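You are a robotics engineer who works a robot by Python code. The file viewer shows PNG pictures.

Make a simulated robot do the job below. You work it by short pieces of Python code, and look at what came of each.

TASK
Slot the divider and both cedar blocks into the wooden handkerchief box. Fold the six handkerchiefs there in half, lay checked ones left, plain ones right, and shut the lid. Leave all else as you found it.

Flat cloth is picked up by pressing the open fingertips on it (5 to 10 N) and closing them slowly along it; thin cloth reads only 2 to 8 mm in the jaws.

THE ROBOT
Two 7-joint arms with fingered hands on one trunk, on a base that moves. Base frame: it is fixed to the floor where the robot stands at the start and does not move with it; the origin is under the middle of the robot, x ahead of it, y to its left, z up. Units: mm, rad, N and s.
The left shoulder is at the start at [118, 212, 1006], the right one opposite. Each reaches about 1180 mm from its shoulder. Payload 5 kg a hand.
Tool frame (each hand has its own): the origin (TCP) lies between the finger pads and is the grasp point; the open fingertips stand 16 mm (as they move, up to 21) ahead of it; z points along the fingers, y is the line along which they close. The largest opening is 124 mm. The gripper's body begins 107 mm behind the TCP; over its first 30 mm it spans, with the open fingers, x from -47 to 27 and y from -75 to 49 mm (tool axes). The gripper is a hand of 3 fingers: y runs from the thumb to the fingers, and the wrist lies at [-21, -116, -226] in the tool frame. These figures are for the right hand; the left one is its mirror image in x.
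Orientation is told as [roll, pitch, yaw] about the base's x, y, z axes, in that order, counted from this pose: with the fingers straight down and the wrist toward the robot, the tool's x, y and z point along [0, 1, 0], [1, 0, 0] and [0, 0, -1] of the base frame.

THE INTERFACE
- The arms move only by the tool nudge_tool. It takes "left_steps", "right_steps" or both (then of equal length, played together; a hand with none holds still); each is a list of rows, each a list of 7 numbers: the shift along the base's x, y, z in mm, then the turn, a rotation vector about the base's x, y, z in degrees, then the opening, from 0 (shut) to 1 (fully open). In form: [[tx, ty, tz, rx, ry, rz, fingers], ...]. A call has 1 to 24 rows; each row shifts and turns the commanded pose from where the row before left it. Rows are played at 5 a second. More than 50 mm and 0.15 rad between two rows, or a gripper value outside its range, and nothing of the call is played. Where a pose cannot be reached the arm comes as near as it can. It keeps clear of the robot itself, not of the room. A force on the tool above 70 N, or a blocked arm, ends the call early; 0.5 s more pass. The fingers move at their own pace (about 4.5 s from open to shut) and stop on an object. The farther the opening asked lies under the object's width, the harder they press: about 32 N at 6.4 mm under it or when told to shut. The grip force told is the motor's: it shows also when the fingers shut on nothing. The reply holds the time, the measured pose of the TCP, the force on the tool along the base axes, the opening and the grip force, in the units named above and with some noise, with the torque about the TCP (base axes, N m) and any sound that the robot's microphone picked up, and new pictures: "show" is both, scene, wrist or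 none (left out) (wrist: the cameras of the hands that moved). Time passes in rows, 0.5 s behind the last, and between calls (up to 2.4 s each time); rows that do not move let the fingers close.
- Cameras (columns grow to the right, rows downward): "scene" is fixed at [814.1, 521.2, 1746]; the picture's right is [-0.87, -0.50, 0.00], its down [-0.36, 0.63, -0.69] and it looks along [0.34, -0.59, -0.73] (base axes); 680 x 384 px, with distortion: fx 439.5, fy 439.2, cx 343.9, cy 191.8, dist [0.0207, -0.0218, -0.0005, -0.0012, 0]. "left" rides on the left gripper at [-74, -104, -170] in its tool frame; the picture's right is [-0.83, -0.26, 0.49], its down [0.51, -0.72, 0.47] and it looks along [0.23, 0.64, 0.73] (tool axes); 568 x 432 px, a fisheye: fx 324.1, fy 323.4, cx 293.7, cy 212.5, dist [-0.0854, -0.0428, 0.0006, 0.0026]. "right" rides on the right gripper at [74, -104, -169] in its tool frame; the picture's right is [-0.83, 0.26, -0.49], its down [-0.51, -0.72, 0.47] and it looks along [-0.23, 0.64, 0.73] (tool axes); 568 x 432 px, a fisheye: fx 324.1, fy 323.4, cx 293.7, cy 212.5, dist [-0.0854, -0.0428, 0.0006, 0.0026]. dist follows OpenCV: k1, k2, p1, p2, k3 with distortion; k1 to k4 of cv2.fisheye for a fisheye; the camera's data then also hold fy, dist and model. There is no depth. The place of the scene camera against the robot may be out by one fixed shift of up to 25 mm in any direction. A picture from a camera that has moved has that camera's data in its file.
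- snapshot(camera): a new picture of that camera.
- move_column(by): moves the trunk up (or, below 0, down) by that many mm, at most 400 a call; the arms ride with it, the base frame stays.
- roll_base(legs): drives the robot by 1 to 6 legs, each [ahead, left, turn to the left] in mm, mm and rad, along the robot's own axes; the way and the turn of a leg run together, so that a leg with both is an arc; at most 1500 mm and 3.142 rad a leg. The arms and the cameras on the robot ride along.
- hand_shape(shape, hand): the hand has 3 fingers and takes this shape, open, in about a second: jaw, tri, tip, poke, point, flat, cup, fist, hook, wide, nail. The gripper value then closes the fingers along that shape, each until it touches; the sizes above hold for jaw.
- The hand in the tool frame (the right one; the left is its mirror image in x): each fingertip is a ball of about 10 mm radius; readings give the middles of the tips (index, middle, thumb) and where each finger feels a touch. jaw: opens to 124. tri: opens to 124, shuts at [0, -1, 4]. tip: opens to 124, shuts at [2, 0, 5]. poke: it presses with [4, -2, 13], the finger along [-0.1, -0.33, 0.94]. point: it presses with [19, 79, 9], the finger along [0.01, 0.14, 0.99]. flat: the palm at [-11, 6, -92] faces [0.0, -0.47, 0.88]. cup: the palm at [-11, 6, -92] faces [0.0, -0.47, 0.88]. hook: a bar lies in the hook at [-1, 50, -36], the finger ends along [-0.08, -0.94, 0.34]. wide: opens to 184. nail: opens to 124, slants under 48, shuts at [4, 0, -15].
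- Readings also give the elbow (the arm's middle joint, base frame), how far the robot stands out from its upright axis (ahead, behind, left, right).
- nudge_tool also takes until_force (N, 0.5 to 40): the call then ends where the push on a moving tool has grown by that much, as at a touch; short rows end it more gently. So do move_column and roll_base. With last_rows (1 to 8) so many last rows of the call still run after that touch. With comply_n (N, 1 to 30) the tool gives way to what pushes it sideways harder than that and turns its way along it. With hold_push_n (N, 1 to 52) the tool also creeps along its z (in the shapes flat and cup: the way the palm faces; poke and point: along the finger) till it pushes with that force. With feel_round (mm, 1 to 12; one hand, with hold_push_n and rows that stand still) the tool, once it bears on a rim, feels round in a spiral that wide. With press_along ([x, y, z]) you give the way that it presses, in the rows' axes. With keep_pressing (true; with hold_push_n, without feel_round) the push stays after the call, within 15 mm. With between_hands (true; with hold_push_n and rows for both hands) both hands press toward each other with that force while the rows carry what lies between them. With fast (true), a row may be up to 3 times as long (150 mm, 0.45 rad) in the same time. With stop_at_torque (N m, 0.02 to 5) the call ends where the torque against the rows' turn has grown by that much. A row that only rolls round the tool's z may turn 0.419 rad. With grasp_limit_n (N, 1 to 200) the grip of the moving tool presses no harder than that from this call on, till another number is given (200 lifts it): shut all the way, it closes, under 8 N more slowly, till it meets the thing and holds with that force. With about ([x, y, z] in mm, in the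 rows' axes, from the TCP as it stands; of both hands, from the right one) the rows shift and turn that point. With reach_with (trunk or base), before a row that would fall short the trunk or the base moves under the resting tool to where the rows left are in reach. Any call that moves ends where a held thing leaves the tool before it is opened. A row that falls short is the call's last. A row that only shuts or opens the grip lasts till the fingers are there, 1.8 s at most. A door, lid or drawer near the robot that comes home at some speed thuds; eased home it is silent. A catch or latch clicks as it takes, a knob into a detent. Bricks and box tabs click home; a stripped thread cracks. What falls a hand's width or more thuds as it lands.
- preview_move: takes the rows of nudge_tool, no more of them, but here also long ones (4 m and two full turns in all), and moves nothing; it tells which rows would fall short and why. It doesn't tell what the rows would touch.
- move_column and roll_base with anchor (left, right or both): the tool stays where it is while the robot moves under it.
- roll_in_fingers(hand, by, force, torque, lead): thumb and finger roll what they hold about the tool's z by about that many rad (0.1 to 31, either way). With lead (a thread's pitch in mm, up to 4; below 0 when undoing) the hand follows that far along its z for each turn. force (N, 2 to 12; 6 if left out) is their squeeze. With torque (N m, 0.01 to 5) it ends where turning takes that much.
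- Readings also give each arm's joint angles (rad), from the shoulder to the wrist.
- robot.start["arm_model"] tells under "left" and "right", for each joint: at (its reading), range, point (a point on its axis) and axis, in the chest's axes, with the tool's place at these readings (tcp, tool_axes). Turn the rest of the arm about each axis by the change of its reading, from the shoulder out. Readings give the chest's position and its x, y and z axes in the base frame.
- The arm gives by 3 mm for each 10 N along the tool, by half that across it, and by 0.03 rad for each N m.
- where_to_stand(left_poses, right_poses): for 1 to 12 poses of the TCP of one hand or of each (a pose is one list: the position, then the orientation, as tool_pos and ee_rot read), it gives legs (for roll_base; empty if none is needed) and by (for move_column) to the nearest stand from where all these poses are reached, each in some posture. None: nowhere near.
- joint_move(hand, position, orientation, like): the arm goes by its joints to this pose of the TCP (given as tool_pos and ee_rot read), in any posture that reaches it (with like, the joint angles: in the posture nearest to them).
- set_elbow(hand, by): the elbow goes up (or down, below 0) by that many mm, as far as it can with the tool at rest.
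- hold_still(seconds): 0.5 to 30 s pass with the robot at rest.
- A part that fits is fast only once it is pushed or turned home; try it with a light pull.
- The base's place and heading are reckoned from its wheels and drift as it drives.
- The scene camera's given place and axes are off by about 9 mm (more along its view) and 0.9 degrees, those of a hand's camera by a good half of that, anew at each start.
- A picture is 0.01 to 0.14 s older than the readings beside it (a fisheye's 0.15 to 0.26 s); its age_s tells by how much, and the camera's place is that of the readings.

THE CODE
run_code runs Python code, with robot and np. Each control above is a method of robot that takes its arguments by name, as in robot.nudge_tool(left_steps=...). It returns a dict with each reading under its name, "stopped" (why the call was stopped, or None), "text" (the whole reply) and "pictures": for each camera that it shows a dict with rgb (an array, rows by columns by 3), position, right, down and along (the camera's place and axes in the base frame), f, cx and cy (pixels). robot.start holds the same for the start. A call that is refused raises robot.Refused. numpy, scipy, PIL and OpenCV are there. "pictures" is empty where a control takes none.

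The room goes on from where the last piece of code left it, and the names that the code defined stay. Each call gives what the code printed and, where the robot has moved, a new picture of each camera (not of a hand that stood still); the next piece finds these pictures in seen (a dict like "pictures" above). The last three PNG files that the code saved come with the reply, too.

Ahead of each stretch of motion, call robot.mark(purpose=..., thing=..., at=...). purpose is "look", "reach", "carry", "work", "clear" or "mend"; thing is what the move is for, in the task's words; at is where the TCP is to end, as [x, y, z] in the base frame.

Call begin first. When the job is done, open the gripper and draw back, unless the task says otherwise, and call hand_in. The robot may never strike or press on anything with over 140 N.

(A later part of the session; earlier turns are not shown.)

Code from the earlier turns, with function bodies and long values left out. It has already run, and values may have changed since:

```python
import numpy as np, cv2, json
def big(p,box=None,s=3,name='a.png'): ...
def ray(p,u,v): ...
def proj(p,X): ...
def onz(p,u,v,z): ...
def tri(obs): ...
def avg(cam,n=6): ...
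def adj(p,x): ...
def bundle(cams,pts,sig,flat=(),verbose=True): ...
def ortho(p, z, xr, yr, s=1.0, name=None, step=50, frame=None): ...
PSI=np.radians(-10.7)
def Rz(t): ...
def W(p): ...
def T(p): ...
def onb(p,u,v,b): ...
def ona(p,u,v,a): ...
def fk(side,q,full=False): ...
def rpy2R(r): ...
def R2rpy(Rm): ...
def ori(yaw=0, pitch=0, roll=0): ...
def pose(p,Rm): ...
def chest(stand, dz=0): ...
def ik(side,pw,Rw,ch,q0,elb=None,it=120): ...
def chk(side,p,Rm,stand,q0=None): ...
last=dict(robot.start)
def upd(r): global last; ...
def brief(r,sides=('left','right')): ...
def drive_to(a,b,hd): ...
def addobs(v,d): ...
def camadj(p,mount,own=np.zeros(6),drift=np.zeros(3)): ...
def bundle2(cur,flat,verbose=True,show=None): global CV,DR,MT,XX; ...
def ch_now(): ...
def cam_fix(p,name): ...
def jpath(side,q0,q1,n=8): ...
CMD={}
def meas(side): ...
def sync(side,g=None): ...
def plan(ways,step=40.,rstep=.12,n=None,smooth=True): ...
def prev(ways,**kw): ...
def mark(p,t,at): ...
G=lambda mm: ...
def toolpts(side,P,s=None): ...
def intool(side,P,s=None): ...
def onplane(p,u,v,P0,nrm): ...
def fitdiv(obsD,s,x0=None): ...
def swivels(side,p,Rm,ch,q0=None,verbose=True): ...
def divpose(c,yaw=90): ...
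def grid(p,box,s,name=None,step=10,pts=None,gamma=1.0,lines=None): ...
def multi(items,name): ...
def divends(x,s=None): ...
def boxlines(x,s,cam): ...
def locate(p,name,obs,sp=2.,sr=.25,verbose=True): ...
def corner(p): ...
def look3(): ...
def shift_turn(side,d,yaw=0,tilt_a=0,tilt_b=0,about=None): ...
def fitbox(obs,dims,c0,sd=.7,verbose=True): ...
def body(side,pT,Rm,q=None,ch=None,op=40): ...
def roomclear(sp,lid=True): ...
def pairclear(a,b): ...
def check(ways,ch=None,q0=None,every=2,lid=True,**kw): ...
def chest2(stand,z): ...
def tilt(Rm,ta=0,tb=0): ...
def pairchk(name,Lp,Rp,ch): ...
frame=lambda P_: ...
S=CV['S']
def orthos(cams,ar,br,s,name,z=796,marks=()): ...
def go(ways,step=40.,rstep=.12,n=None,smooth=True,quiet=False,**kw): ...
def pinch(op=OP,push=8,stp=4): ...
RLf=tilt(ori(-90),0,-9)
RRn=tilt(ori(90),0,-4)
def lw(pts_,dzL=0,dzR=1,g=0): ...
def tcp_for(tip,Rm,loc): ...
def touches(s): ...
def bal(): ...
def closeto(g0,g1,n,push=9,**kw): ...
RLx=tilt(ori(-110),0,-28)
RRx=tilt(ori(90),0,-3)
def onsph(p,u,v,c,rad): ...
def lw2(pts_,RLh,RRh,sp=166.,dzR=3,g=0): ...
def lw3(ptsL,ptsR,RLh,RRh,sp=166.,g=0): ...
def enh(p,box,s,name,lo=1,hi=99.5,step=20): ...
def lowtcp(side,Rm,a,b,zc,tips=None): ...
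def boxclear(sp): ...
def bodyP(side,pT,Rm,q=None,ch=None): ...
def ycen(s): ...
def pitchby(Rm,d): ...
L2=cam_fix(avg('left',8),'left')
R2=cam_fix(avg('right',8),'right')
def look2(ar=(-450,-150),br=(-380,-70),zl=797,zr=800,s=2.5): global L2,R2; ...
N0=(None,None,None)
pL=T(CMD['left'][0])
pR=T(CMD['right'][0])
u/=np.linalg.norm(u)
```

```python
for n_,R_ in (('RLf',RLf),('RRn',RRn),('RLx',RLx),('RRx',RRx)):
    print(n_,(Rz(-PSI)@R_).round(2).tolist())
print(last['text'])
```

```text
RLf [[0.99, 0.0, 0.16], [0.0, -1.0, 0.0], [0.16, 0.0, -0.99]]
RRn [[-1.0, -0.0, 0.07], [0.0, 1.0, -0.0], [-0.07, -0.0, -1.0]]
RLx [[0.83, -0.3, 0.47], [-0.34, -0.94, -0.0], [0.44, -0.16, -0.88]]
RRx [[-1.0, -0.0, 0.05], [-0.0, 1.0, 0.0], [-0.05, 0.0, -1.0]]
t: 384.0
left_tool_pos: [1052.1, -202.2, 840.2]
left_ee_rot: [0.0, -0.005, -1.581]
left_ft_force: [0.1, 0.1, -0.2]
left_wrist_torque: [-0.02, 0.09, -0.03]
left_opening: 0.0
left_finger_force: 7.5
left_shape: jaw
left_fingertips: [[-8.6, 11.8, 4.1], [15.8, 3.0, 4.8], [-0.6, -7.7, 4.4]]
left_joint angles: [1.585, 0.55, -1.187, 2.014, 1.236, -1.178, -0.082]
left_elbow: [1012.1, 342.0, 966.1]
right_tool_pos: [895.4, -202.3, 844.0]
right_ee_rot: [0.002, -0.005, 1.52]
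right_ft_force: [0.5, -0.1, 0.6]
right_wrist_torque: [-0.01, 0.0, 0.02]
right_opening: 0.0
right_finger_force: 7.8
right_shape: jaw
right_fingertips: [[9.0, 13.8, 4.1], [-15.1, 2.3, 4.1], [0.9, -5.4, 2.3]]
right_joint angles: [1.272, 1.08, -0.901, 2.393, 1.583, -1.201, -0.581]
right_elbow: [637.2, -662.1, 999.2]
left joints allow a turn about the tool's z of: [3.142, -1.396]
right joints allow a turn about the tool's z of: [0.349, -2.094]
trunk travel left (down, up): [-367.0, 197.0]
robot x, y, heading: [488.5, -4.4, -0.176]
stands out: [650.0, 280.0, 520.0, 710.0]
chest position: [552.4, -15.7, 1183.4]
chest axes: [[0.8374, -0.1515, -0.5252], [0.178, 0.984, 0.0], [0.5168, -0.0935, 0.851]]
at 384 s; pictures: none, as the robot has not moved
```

```python
ch=ch_now()
for st in [None,(-811,-100,0),(-811,0,0),(-780,-50,0)]:
    c=ch if st is None else chest2(st,1184)
    print('stand',st)
    for (b,z,ta) in [(76,1020,0),(76,965,0),(0,955,0),(10,930,0),(61,882,-4),(101,850,-8),(121,830,-9)]:
        Lp=([80,b,z],tilt(RLf,ta));Rp=([-82,b,z+3],tilt(RRn,ta))
        pairchk(str((b,z)),Lp,Rp,c)
        if st is None: print('    ',boxclear(body('left',*Lp,op=0)),boxclear(body('right',*Rp,op=0)))
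```

```text
stand None
(76, 1020) | gap | 52 | l q[2.0, 0.7, -1.0, 1.1, 1.8, -1.5, -1.3] elb[-352, 275, 1126] n16 {} | r q[2.0, 0.1, -1.2, 1.3, 1.5, -1.3, -0.4] elb[-251, -427, 1122] n18 {}
     {} {}
(76, 965) | gap | 59 | l q[1.9, 0.7, -1.0, 1.1, 1.8, -1.5, -1.3] elb[-359, 278, 1101] n17 {} | r q[1.9, 0.1, -1.2, 1.3, 1.5, -1.2, -0.4] elb[-255, -433, 1093] n18 {}
     {} {}
(0, 955) | gap | 68 | l q[1.9, 0.7, -1.1, 1.2, 1.8, -1.4, -1.2] elb[-345, 257, 1092] n18 {} | r q[1.9, 0.2, -1.2, 1.5, 1.5, -1.2, -0.4] elb[-262, -504, 1078] n20 {}
     {} {}
(10, 930) | gap | 68 | l q[1.8, 0.7, -1.1, 1.2, 1.8, -1.4, -1.2] elb[-350, 260, 1082] n18 {} | r q[1.9, 0.2, -1.3, 1.5, 1.5, -1.2, -0.4] elb[-264, -497, 1067] n21 {}
     {} {}
(61, 882) | gap | 68 | l q[1.8, 0.7, -1.0, 1.1, 1.9, -1.4, -1.4] elb[-367, 276, 1059] n18 {} | r q[1.9, 0.1, -1.3, 1.3, 1.4, -1.2, -0.4] elb[-262, -437, 1059] n19 {}
     {} {}
(101, 850) | gap | 62 | l q[1.7, 0.7, -1.0, 1.0, 1.9, -1.4, -1.5] elb[-376, 280, 1045] n19 {} | r q[1.9, -0.0, -1.4, 1.2, 1.4, -1.2, -0.4] elb[-266, -381, 1058] n18 {}
     {} {}
(121, 830) | gap | 58 | l q[1.7, 0.7, -1.0, 0.9, 2.0, -1.4, -1.6] elb[-377, 279, 1039] n18 {} | r q[1.9, -0.1, -1.4, 1.1, 1.4, -1.2, -0.4] elb[-271, -356, 1053] n17 {}
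     {'lwall': (-2, 5)} {}
stand (-811, -100, 0)
(76, 1020) | gap | 68 | l q[2.0, 0.6, -1.1, 1.2, 1.8, -1.4, -1.1] elb[-325, 359, 1120] n17 {} | r q[2.0, 0.3, -1.2, 1.5, 1.6, -1.3, -0.4] elb[-268, -413, 1107] n18 {}
(76, 965) | gap | 68 | l q[1.9, 0.6, -1.1, 1.2, 1.8, -1.4, -1.1] elb[-331, 363, 1095] n18 {} | r q[1.9, 0.3, -1.2, 1.5, 1.5, -1.2, -0.4] elb[-274, -419, 1079] n20 {}
(0, 955) | gap | 68 | l q[1.9, 0.5, -1.1, 1.2, 1.7, -1.3, -1.0] elb[-312, 327, 1089] n19 {} | r q[1.9, 0.4, -1.2, 1.6, 1.6, -1.2, -0.5] elb[-296, -483, 1070] n19 {}
(10, 930) | gap | 68 | l q[1.9, 0.5, -1.1, 1.2, 1.7, -1.3, -1.1] elb[-318, 333, 1078] n19 {} | r q[1.8, 0.4, -1.2, 1.6, 1.5, -1.2, -0.5] elb[-297, -477, 1059] n20 {}
(61, 882) | gap | 68 | l q[1.8, 0.6, -1.1, 1.2, 1.8, -1.3, -1.2] elb[-341, 361, 1051] n20 {} | r q[1.8, 0.3, -1.3, 1.5, 1.5, -1.2, -0.5] elb[-283, -424, 1048] n21 {}
(101, 850) | gap | 69 | l q[1.7, 0.6, -1.1, 1.1, 1.9, -1.3, -1.3] elb[-357, 376, 1034] n20 {} | r q[1.8, 0.2, -1.3, 1.4, 1.4, -1.2, -0.4] elb[-275, -376, 1045] n21 {}
(121, 830) | gap | 69 | l q[1.7, 0.7, -1.1, 1.1, 1.9, -1.3, -1.4] elb[-363, 380, 1026] n20 {} | r q[1.8, 0.2, -1.4, 1.4, 1.4, -1.2, -0.4] elb[-274, -353, 1040] n21 {}
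stand (-811, 0, 0)
(76, 1020) | gap | 68 | l q[2.0, 0.5, -1.1, 1.2, 1.7, -1.4, -1.0] elb[-299, 410, 1120] n18 {'left': 25} | r q[1.9, 0.5, -1.1, 1.6, 1.6, -1.3, -0.5] elb[-295, -395, 1100] n18 {}
(76, 965) | gap | 68 | l q[1.9, 0.5, -1.1, 1.2, 1.7, -1.3, -1.0] elb[-305, 414, 1094] n19 {'left': 21} | r q[1.9, 0.5, -1.2, 1.6, 1.6, -1.3, -0.5] elb[-303, -401, 1073] n19 {}
(0, 955) | gap | 68 | l q[1.9, 0.4, -1.1, 1.2, 1.7, -1.3, -0.9] elb[-287, 368, 1091] n21 {} | r q[1.8, 0.6, -1.1, 1.7, 1.6, -1.3, -0.6] elb[-334, -457, 1067] n19 {}
(10, 930) | gap | 68 | l q[1.9, 0.4, -1.2, 1.2, 1.7, -1.3, -1.0] elb[-292, 376, 1079] n22 {} | r q[1.8, 0.6, -1.2, 1.7, 1.6, -1.2, -0.6] elb[-334, -452, 1057] n19 {}
(61, 882) | gap | 68 | l q[1.8, 0.5, -1.1, 1.2, 1.7, -1.2, -1.1] elb[-315, 413, 1049] n23 {'left': 22} | r q[1.8, 0.5, -1.2, 1.6, 1.5, -1.2, -0.5] elb[-313, -406, 1045] n20 {}
(101, 850) | gap | 69 | l q[1.7, 0.6, -1.1, 1.2, 1.8, -1.2, -1.2] elb[-334, 436, 1028] n22 {'left': -1} | r q[1.8, 0.4, -1.3, 1.6, 1.4, -1.2, -0.5] elb[-297, -363, 1040] n22 {}
(121, 830) | gap | 69 | l q[1.7, 0.6, -1.1, 1.1, 1.8, -1.2, -1.3] elb[-342, 444, 1019] n23 {'left': -9} | r q[1.8, 0.3, -1.3, 1.5, 1.4, -1.2, -0.5] elb[-293, -343, 1034] n23 {}
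stand (-780, -50, 0)
(76, 1020) | gap | 68 | l q[1.9, 0.6, -1.1, 1.3, 1.7, -1.4, -1.0] elb[-296, 410, 1113] n18 {'left': 25} | r q[1.9, 0.4, -1.1, 1.7, 1.6, -1.3, -0.4] elb[-254, -417, 1100] n18 {}
(76, 965) | gap | 68 | l q[1.9, 0.6, -1.1, 1.3, 1.7, -1.3, -1.0] elb[-303, 414, 1088] n19 {'left': 21} | r q[1.9, 0.4, -1.2, 1.7, 1.5, -1.2, -0.4] elb[-261, -424, 1072] n19 {}
(0, 955) | gap | 68 | l q[1.9, 0.5, -1.1, 1.3, 1.7, -1.3, -0.9] elb[-281, 374, 1083] n20 {} | r q[1.8, 0.6, -1.2, 1.8, 1.6, -1.2, -0.5] elb[-291, -485, 1065] n19 {}
(10, 930) | gap | 68 | l q[1.9, 0.5, -1.1, 1.3, 1.7, -1.3, -0.9] elb[-287, 380, 1072] n20 {} | r q[1.8, 0.5, -1.2, 1.8, 1.6, -1.2, -0.5] elb[-291, -479, 1054] n19 {}
(61, 882) | gap | 68 | l q[1.8, 0.6, -1.1, 1.3, 1.7, -1.2, -1.1] elb[-314, 413, 1044] n20 {'left': 22} | r q[1.8, 0.4, -1.3, 1.7, 1.5, -1.2, -0.4] elb[-271, -429, 1043] n21 {}
(101, 850) | gap | 69 | l q[1.7, 0.7, -1.1, 1.3, 1.8, -1.2, -1.2] elb[-335, 434, 1026] n19 {'left': 1} | r q[1.8, 0.3, -1.3, 1.6, 1.4, -1.2, -0.4] elb[-257, -383, 1038] n22 {}
(121, 830) | gap | 69 | l q[1.7, 0.7, -1.1, 1.3, 1.9, -1.2, -1.3] elb[-343, 440, 1018] n20 {'left': -5} | r q[1.8, 0.3, -1.4, 1.6, 1.4, -1.2, -0.4] elb[-254, -362, 1032] n23 {}
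at 384 s; pictures: none, as the robot has not moved
```

```python
ways={'left':[([-219,-317,900],tilt(ori(-83),0,-2),0),([-205,-305,965],tilt(ori(-90),0,-5),0)],
      'right':[([-376,-338,903],tilt(ori(96),0,-1),0),([-365,-305,968],tilt(ori(90),0,-2),0)]}
check(ways,step=15,every=3)
prev(ways,step=15)
r=go(ways,step=15);
look2(ar=(-470,-150),br=(-480,-170),s=2.)
multi([(L2,(200,60,568,432),2.2,dict(step=40,gamma=.7)),(R2,(160,150,520,432),2.2,dict(step=40,gamma=.7))],'m.png')
sc=dict(S,rgb=avg('scene',6)['rgb']);multi([(sc,(340,150,520,300),5,dict(step=20,gamma=.8))],'o.png')
```

```text
0 (83, 11, 7) l e0 elb[-357, 209, 974] {} | r e0 elb[-538, -846, 1003] {}
3 (80, 11, 7) l e0 elb[-344, 206, 997] {} | r e0 elb[-521, -842, 1014] {}
6 (78, 11, 7) l e0 elb[-334, 205, 1020] {} | r e0 elb[-494, -829, 1021] {}
8 (74, 11, 7) l e0 elb[-329, 205, 1034] {} | r e0 elb[-467, -813, 1024] {}
9 rows; every row is in reach
left fingertips at the last pose, as now bent (base frame): [[1059.0, -203.0, 960.0], [1085.0, -199.0, 961.0], [1071.0, -186.0, 961.0]]
right fingertips at the last pose, as now bent (base frame): [[906.0, -148.0, 963.0], [927.0, -165.0, 963.0], [910.0, -168.0, 965.0]]
t 386.3 stopped: None
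  l T [-205.  -305.5  964.8] rpy [  5.1   0.  -89.9] F [-0.2 -0.  -0.1] open 0.0 grip 8.2 elb [-329.  205. 1034.] q [1.75, 0.54, -1.09, 2.01, 1.45, -1.3, -0.25]
  r T [-364.8 -306.4  967.3] rpy [-2.  -0.3 90.2] F [ 0.7 -0.4  0.3] open 0.0 grip 7.8 elb [-470. -815. 1025.] q [1.51, 0.96, -0.83, 2.46, 1.62, -1.32, -0.21]
   | left joints allow a turn about the tool's z of: [2.967, -1.396]
   | right joints allow a turn about the tool's z of: [0.175, -2.094]
at 388 s; pictures: scene, right, left, m.png, o.png
```

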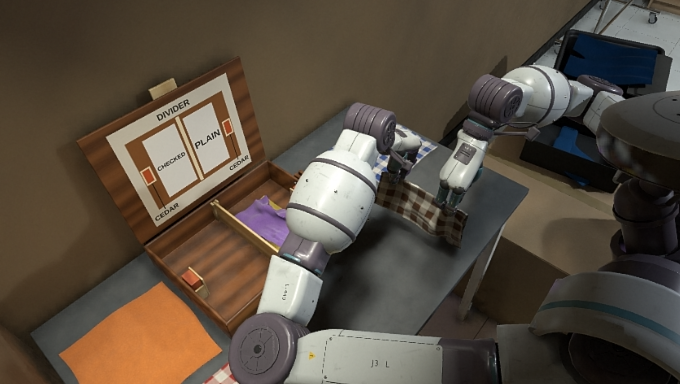

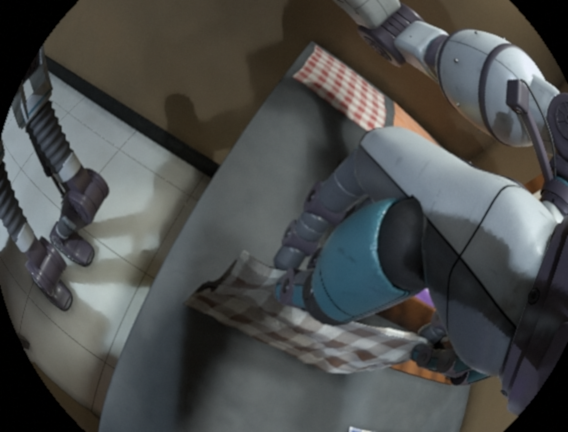

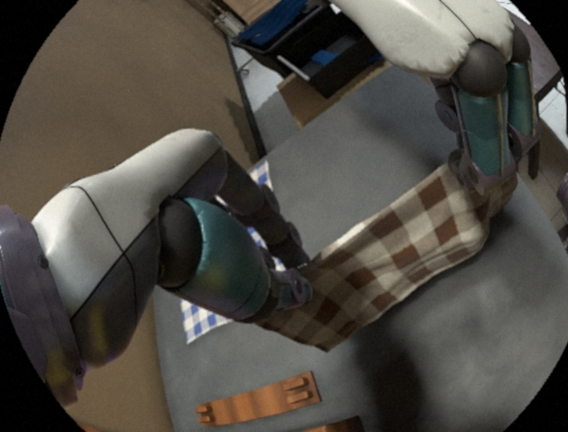

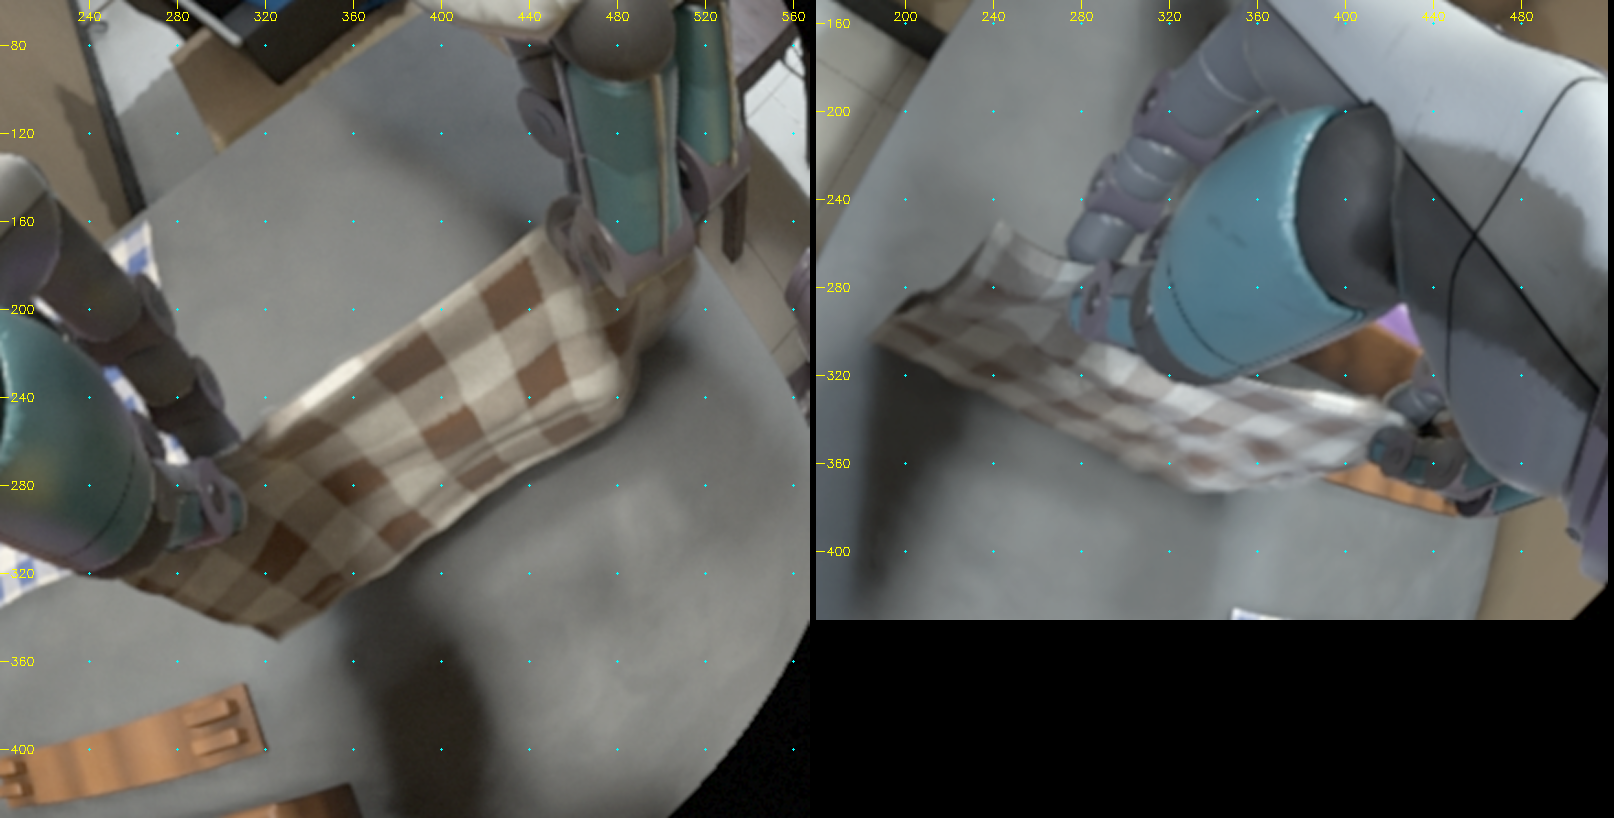

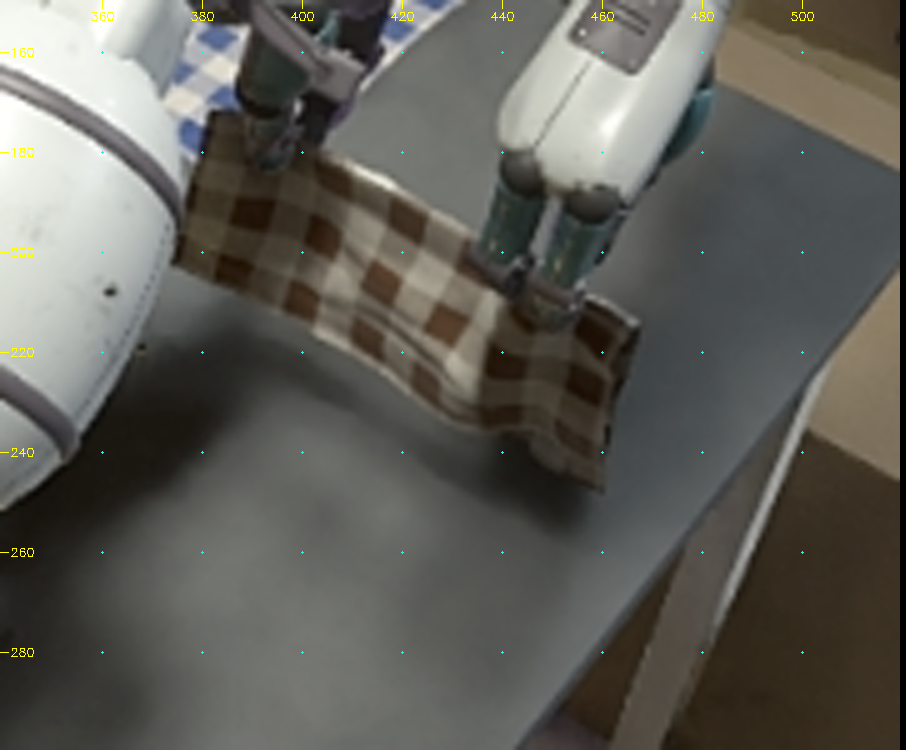

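```python
print(tri([(R2,184,302),(sc,460.5,248)]))
print(tri([(L2,326,350),(sc,375,203)]))
print(tri([(R2,243,250),(sc,467,214)]))
for nm,c,pts in (('L',L2,[(326,350),(400,300),(480,250)]),('R',R2,[(184,302),(260,338),(330,372)]),('S',sc,[(375,203),(381,172),(410,220),(434,236),(452,244),(460.5,248),(467,214)])):
    for u,v in pts:
        # intersect with plane b=-305
        p1=T(onz(c,u,v,800));p2=T(onz(c,u,v,950));t=(-305-p1[1])/(p2[1]-p1[1]);print(nm,(u,v),(p1+t*(p2-p1)).round())
```

```text
(array([ 868.1, -163.4,  825.6]), [1.1, 1.1])
(array([1114.9, -171.7,  852. ]), [4.3, 4.3])
(array([ 875.6, -156.5,  961. ]), [0.1, 0.1])
L (326, 350) [-113. -305.  754.]
L (400, 300) [-236. -305.  796.]
L (480, 250) [-342. -305.  785.]
R (184, 302) [-405. -305.  797.]
R (260, 338) [-312. -305.  806.]
R (330, 372) [-189. -305.  781.]
S (375, 203) [-149. -305.  810.]
S (381, 172) [-161. -305.  940.]
S (410, 220) [-264. -305.  828.]
S (434, 236) [-339. -305.  823.]
S (452, 244) [-390. -305.  834.]
S (460.5, 248) [-413. -305.  838.]
S (467, 214) [-403. -305.  962.]
at 388 s; pictures: none, as the robot has not moved
```

```python
print(T([1114.9,-171.7,852]),T([868.1,-163.4,825.6]))
RLa=tilt(ori(-90),0,-9);RRa=tilt(ori(90),0,-3)
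ways=lw2([(-165,-270,1026,0),(20,-70,1034,0),(80,62,1022,0),(80,66,968,0),(80,4,958,0)],RLa,RRa,sp=160)
check(ways,step=[25,30,25,18,14],every=3)
prev(ways,step=[25,30,25,18,14])
```

```text
[-165.  -276.3  852. ] [-409.  -314.   825.6]
0 (72, 11, 7) l e0 elb[-327, 207, 1045] {} | r e0 elb[-450, -803, 1030] {}
3 (67, 11, 7) l e0 elb[-328, 221, 1069] {} | r e0 elb[-401, -765, 1044] {}
6 (67, 11, 7) l e0 elb[-337, 238, 1073] {} | r e0 elb[-357, -714, 1043] {}
9 (67, 11, 7) l e0 elb[-344, 251, 1080] {} | r e0 elb[-314, -647, 1048] {}
12 (67, 11, 7) l e0 elb[-345, 256, 1089] {} | r e0 elb[-282, -576, 1060] {}
15 (67, 11, 7) l e0 elb[-347, 261, 1099] {} | r e0 elb[-263, -503, 1075] {}
18 (52, 14, 7) l e0 elb[-346, 262, 1109] {} | r e0 elb[-256, -430, 1089] {}
21 (52, 14, 7) l e0 elb[-351, 266, 1096] {} | r e0 elb[-259, -423, 1074] {}
24 (56, 14, 7) l e0 elb[-354, 266, 1082] {} | r e0 elb[-263, -428, 1057] {}
27 (66, 14, 7) l e0 elb[-348, 255, 1075] {} | r e0 elb[-266, -464, 1047] {}
28 (67, 11, 7) l e0 elb[-344, 248, 1074] {} | r e0 elb[-268, -481, 1044] {}
29 rows; every row is in reach
left fingertips at the last pose, as now bent (base frame): [[1397.0, 48.0, 952.0], [1423.0, 52.0, 955.0], [1408.0, 65.0, 954.0]]
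right fingertips at the last pose, as now bent (base frame): [[1243.0, 102.0, 956.0], [1265.0, 86.0, 957.0], [1248.0, 82.0, 958.0]]
at 388 s; pictures: scene
```

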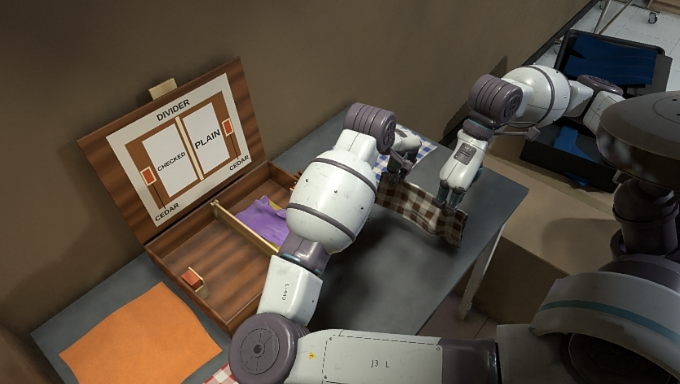

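```python
mark('carry','brown checked handkerchief',[80,130,826])
r=go(ways,step=[25,30,25,18,14])
def lookbox(br=(-60,220)):
    global L2,R2,sc
    L2=cam_fix(avg('left',8),'left');R2=cam_fix(avg('right',8),'right');sc=dict(S,rgb=avg('scene',6)['rgb'])
    multi([(L2,(160,60,568,432),2.1,dict(step=40,gamma=.7)),(R2,(140,130,520,432),2.1,dict(step=40,gamma=.7))],'m.png')
    multi([(sc,(130,170,350,350),4.5,dict(step=20,gamma=.8))],'o.png')
lookbox()
```

```text
t 395.5 stopped: None
  l T [ 79.8   3.6 957.5] rpy [  9.1   0.3 -90.1] F [-0.4  0.1 -0.1] open 0.0 grip 7.6 elb [-343.  248. 1073.] q [1.82, 0.64, -0.95, 1.17, 1.7, -1.47, -1.19]
  r T [-80.5   3.2 960.5] rpy [-3.1 -0.2 89.8] F [ 0.9 -0.3  0.1] open 0.0 grip 8.0 elb [-269. -482. 1043.] q [1.81, 0.17, -1.1, 1.46, 1.4, -1.31, -0.41]
   | left joints allow a turn about the tool's z of: [1.745, -1.396]
   | right joints allow a turn about the tool's z of: [1.92, -1.745]
at 397 s; pictures: scene, right, left, m.png, o.png
```

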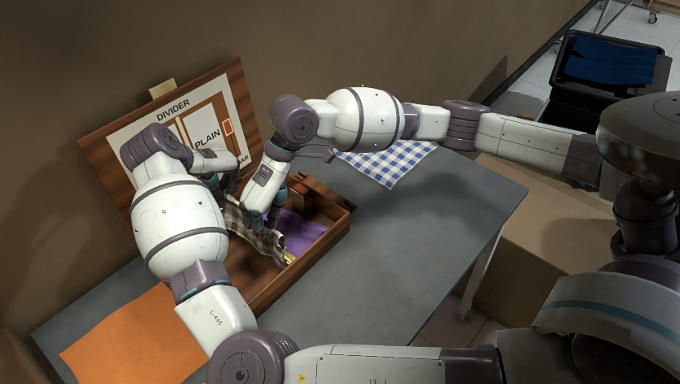

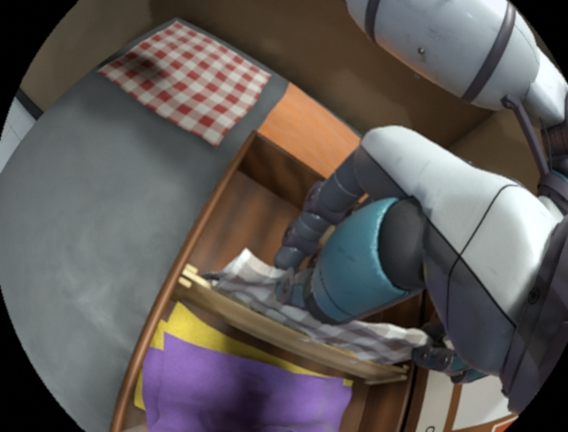

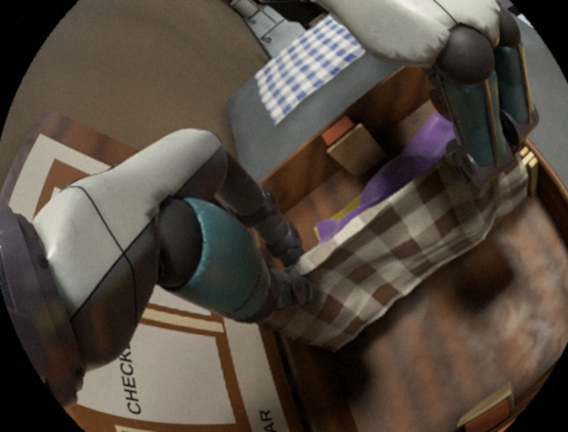

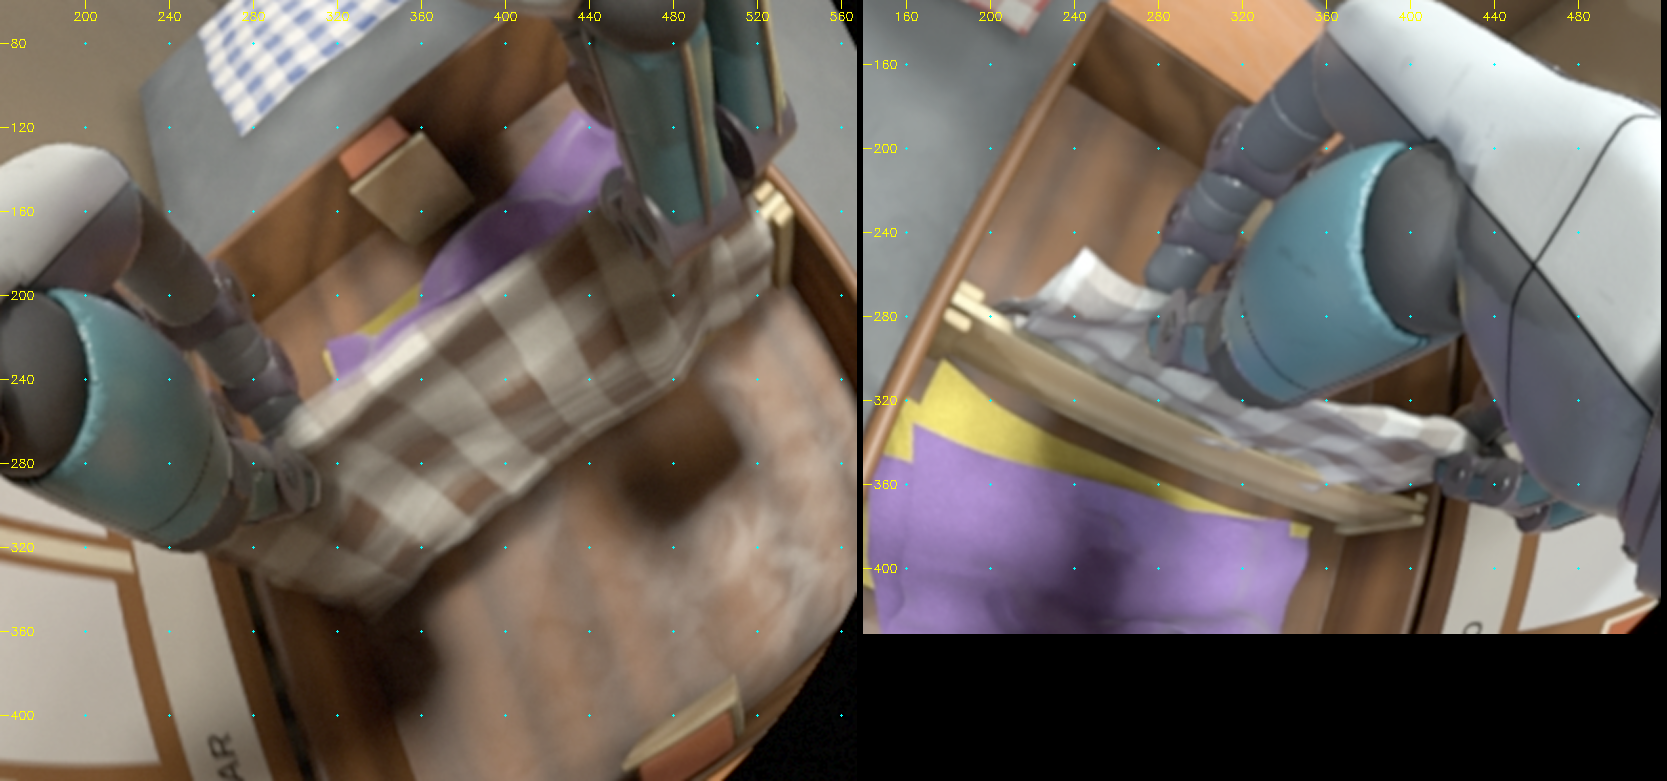

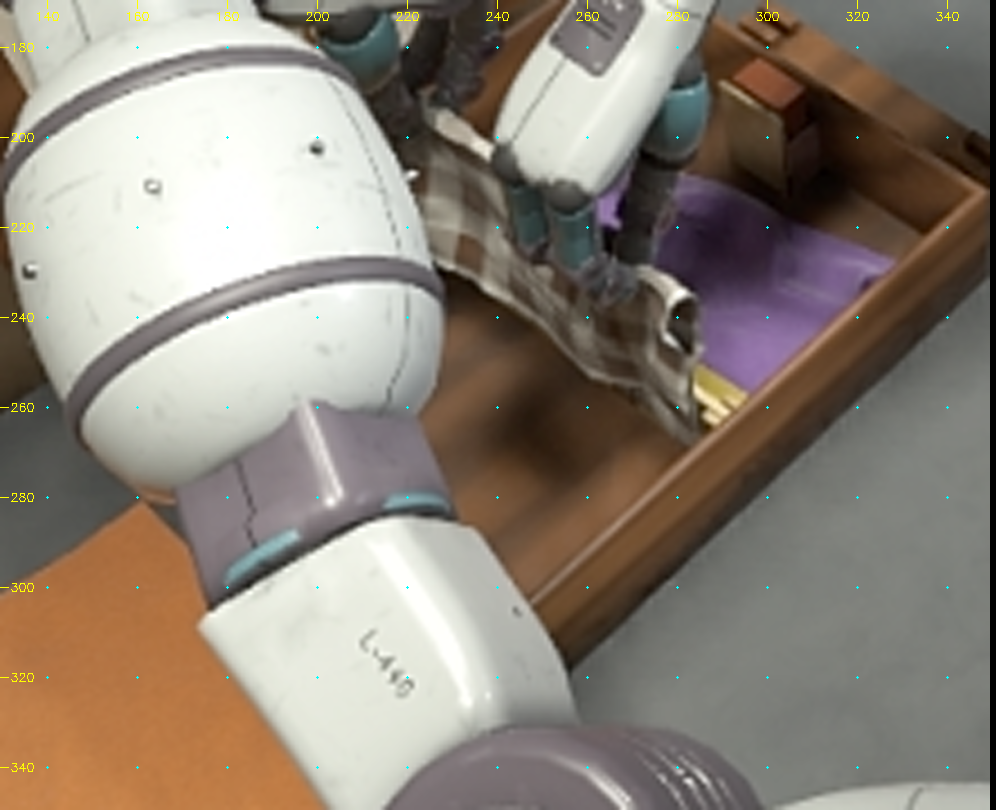

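```python
pts=[(80,10,944,0),(80,32,922,0),(80,70,890,-1),(80,103,860,-3),(80,123,839,-4),(80,130,828,-4)]
for a,b,z,ta in pts[-2:]:
    for op in (0,20): print(b,z,op,boxclear(body('left',[a,b,z],tilt(RLa,ta),op=op)),boxclear(body('right',[a-160,b,z+3],tilt(RRa,ta),op=op)))
ways=lw2(pts,RLa,RRa,sp=160)
prev(ways,step=[8,10,11,11,8,6])
r=go(ways,step=[8,10,11,11,8,6]);bal()
lookbox()
```

```text
123 839 0 {'lwall': (11, 5)} {}
123 839 20 {'lwall': (11, 5)} {'lwall': (9, 1)}
130 828 0 {'lwall': (-2, 5)} {'lwall': (12, 1)}
130 828 20 {'lwall': (-2, 5)} {'lwall': (2, 1)}
23 rows; every row is in reach
left fingertips at the last pose, as now bent (base frame): [[1420.0, 171.0, 823.0], [1446.0, 175.0, 826.0], [1431.0, 188.0, 823.0]]
right fingertips at the last pose, as now bent (base frame): [[1267.0, 226.0, 826.0], [1288.0, 209.0, 827.0], [1271.0, 206.0, 828.0]]
t 402.4 stopped: None
  l T [ 79.9 129.9 827.3] rpy [  8.9  -4.1 -90.2] F [-0.9  0.1  0.3] open 0.0 grip 7.8 elb [-377.  272. 1026.] q [1.68, 0.69, -0.9, 0.93, 1.78, -1.45, -1.54]
  r T [-81.1 128.7 831.6] rpy [-3.1  3.8 90. ] F [ 1.5 -0.   0.7] open 0.0 grip 7.5 elb [-266. -370. 1062.] q [1.88, -0.06, -1.44, 1.14, 1.47, -1.04, -0.44]
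   | left joints allow a turn about the tool's z of: [1.396, -1.396]
   | right joints allow a turn about the tool's z of: [1.571, -0.873]
left F [-0.9 -0.1 -0.4] load centre y nan [False, False, False] open 0.0  [[-8.6, 11.8, 4.1], [15.8, 3.0, 4.8], [-0.6, -7.7, 4.4]]
right F [-1.6 -0.1 -0.6] load centre y nan [False, False, False] open 0.0  [[9.0, 13.8, 4.1], [-15.1, 2.3, 4.1], [0.9, -5.4, 2.3]]
at 402 s; pictures: scene, right, left, m.png, o.png
```

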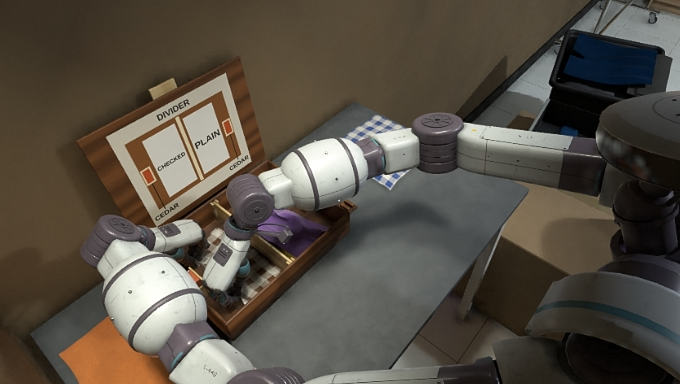

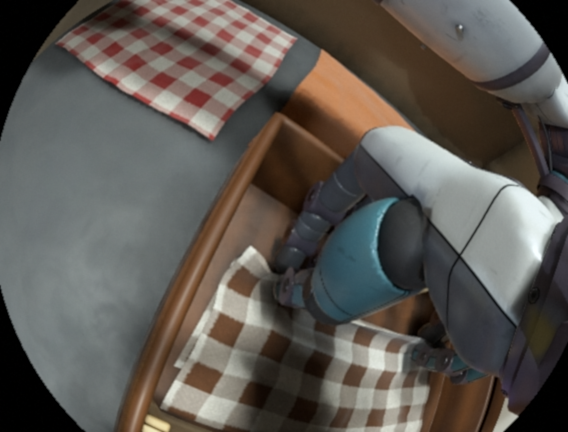

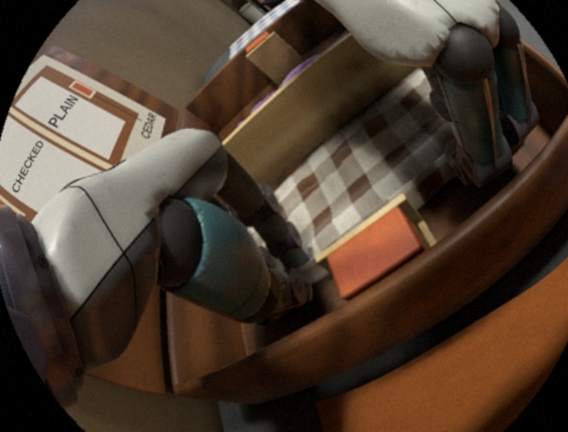

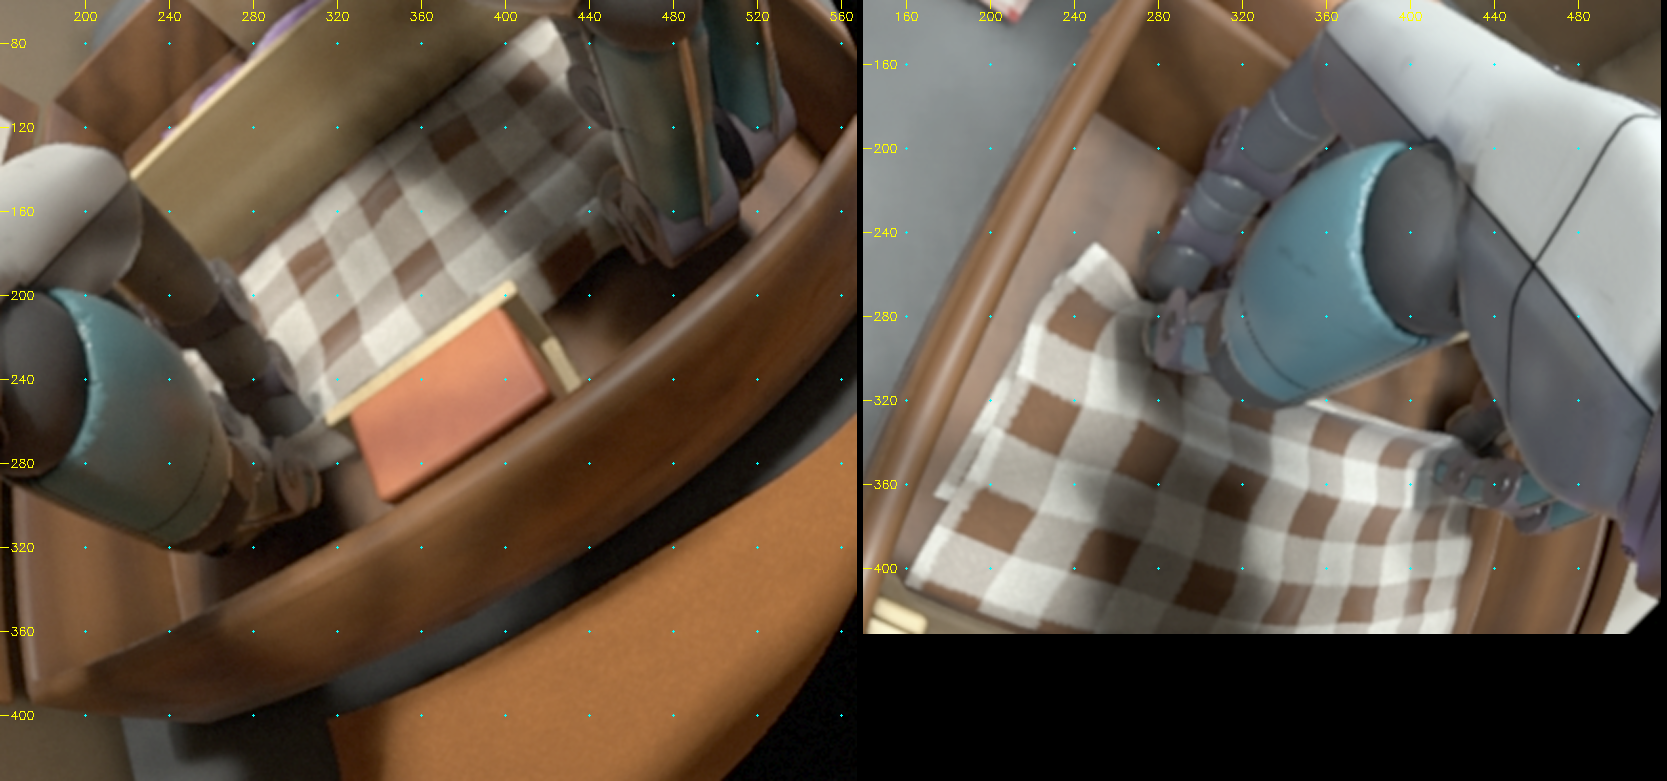

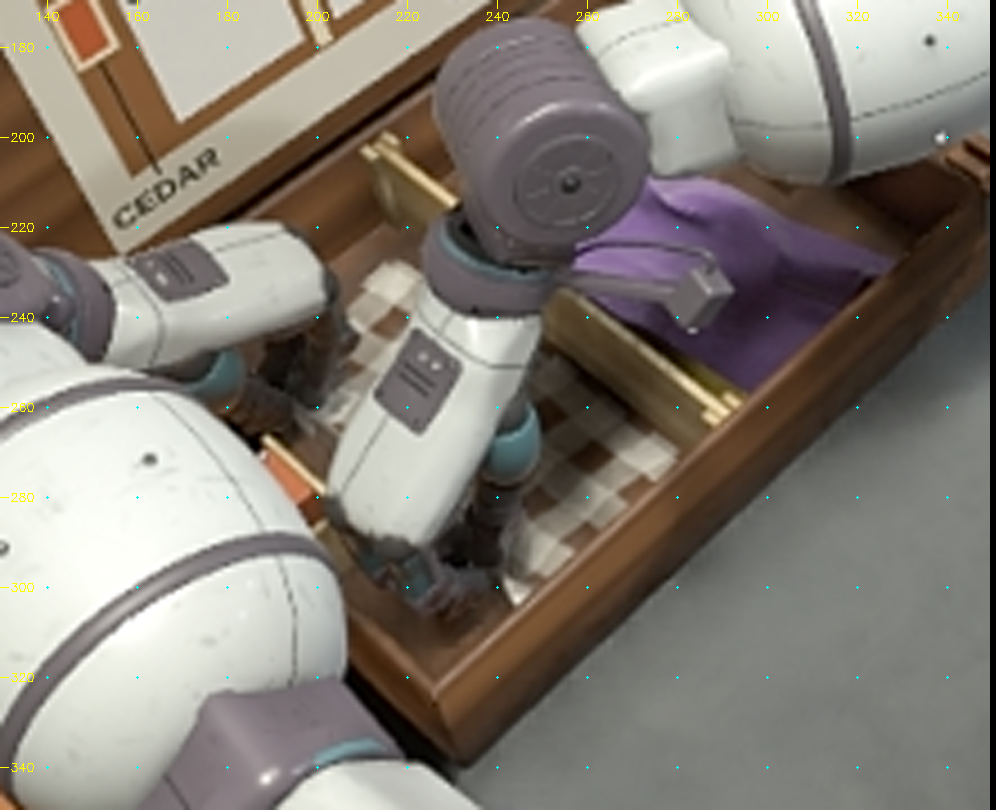

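```python
for nm,c,pts,z in (('L',L2,[(420,208),(440,190),(455,180),(274,190),(340,135),(420,68)],803),('R',R2,[(160,405),(174,364),(222,290),(250,245)],805)):
    for u,v in pts: print(nm,(u,v),T(onz(c,u,v,z)).round())
orthos([L2,R2],(-160,160),(-20,210),2.6,'o.png',z=805)
```

```text
L (420, 208) [-15. 133. 803.]
L (440, 190) [-33. 131. 803.]
L (455, 180) [-45. 132. 803.]
L (274, 190) [ 86.  21. 803.]
L (340, 135) [  5.  20. 803.]
L (420, 68) [-97.  14. 803.]
R (160, 405) [-125.   10.  805.]
R (174, 364) [-126.   43.  805.]
R (222, 290) [-116.  104.  805.]
R (250, 245) [-111.  145.  805.]
at 402 s; pictures: o.png
```

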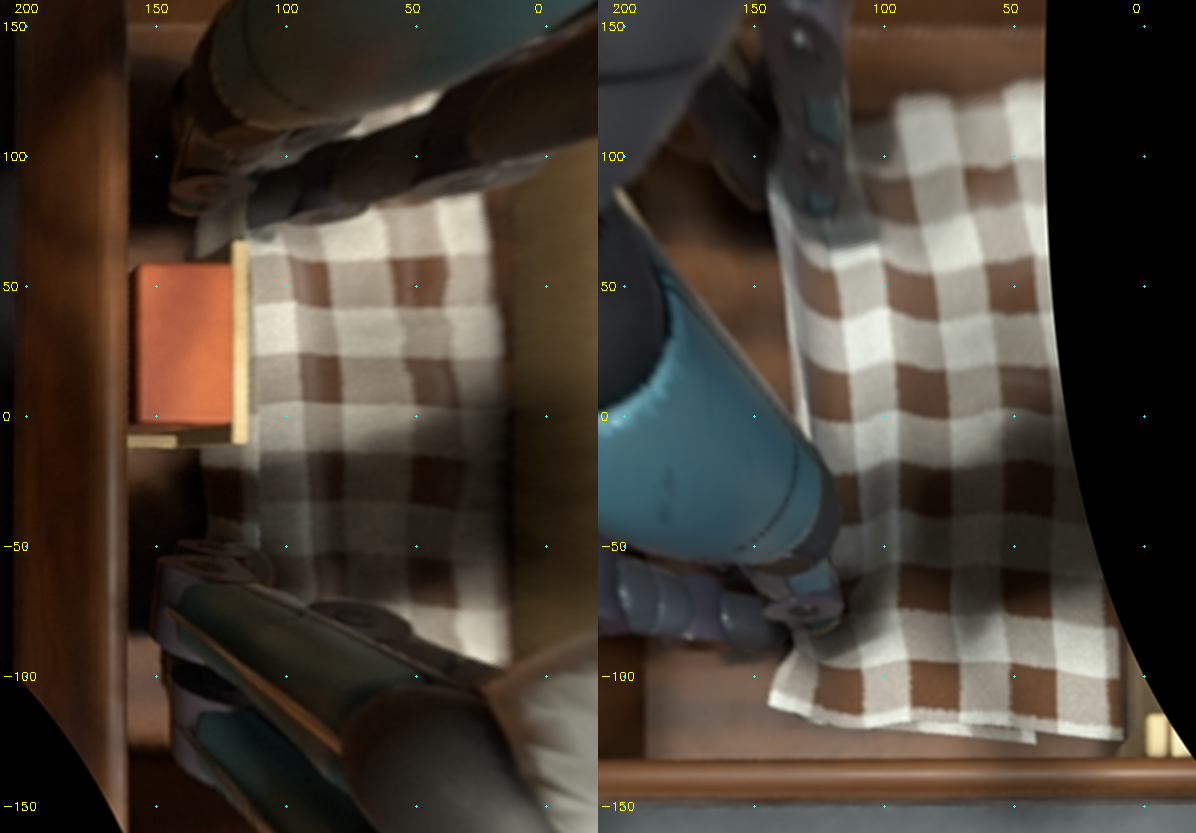

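```python
for op in (0,16): print(op,boxclear(body('left',[80,141,824],tilt(RLa,5),op=op)),boxclear(body('right',[-80,141,828],tilt(RRa,7),op=op)))
mark('carry','brown checked handkerchief',[80,141,824])
r=go({'left':[([80,141,824],tilt(RLa,5),0)],'right':[([-80,141,828],tilt(RRa,7),0)]},n=[5],until_force=6);bal()
lookbox();orthos([L2,R2],(-160,160),(-20,210),2.6,'o.png',z=805)
```

```text
0 {'lwall': (2, 5)} {'lwall': (7, 1)}
16 {'lwall': (2, 5)} {'lwall': (0, 1)}
t 404.7 stopped: None
  l T [ 80.1 140.3 823.7] rpy [  9.    5.1 -90.2] F [-0.8 -0.1  0.4] open 0.0 grip 7.3 elb [-375.  274. 1036.] q [1.7, 0.7, -0.96, 0.99, 1.66, -1.44, -1.49]
  r T [-80.8 139.2 827.6] rpy [-3.3 -6.9 90. ] F [ 1.  -0.   1.5] open 0.0 grip 7.7 elb [-269. -400. 1040.] q [1.83, 0.0, -1.43, 1.2, 1.53, -0.87, -0.5]
   | left joints allow a turn about the tool's z of: [1.571, -1.396]
   | right joints allow a turn about the tool's z of: [1.745, -1.047]
left F [-0.7  0.1 -0.5] load centre y nan [False, False, False] open 0.0  [[-8.6, 11.8, 4.1], [15.8, 3.0, 4.8], [-0.6, -7.7, 4.4]]
right F [-1.1  0.2 -1.4] load centre y -13 [False, False, False] open 0.0  [[9.0, 13.8, 4.1], [-15.1, 2.3, 4.1], [0.9, -5.4, 2.3]]
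at 405 s; pictures: scene, right, left, m.png, o.png
```

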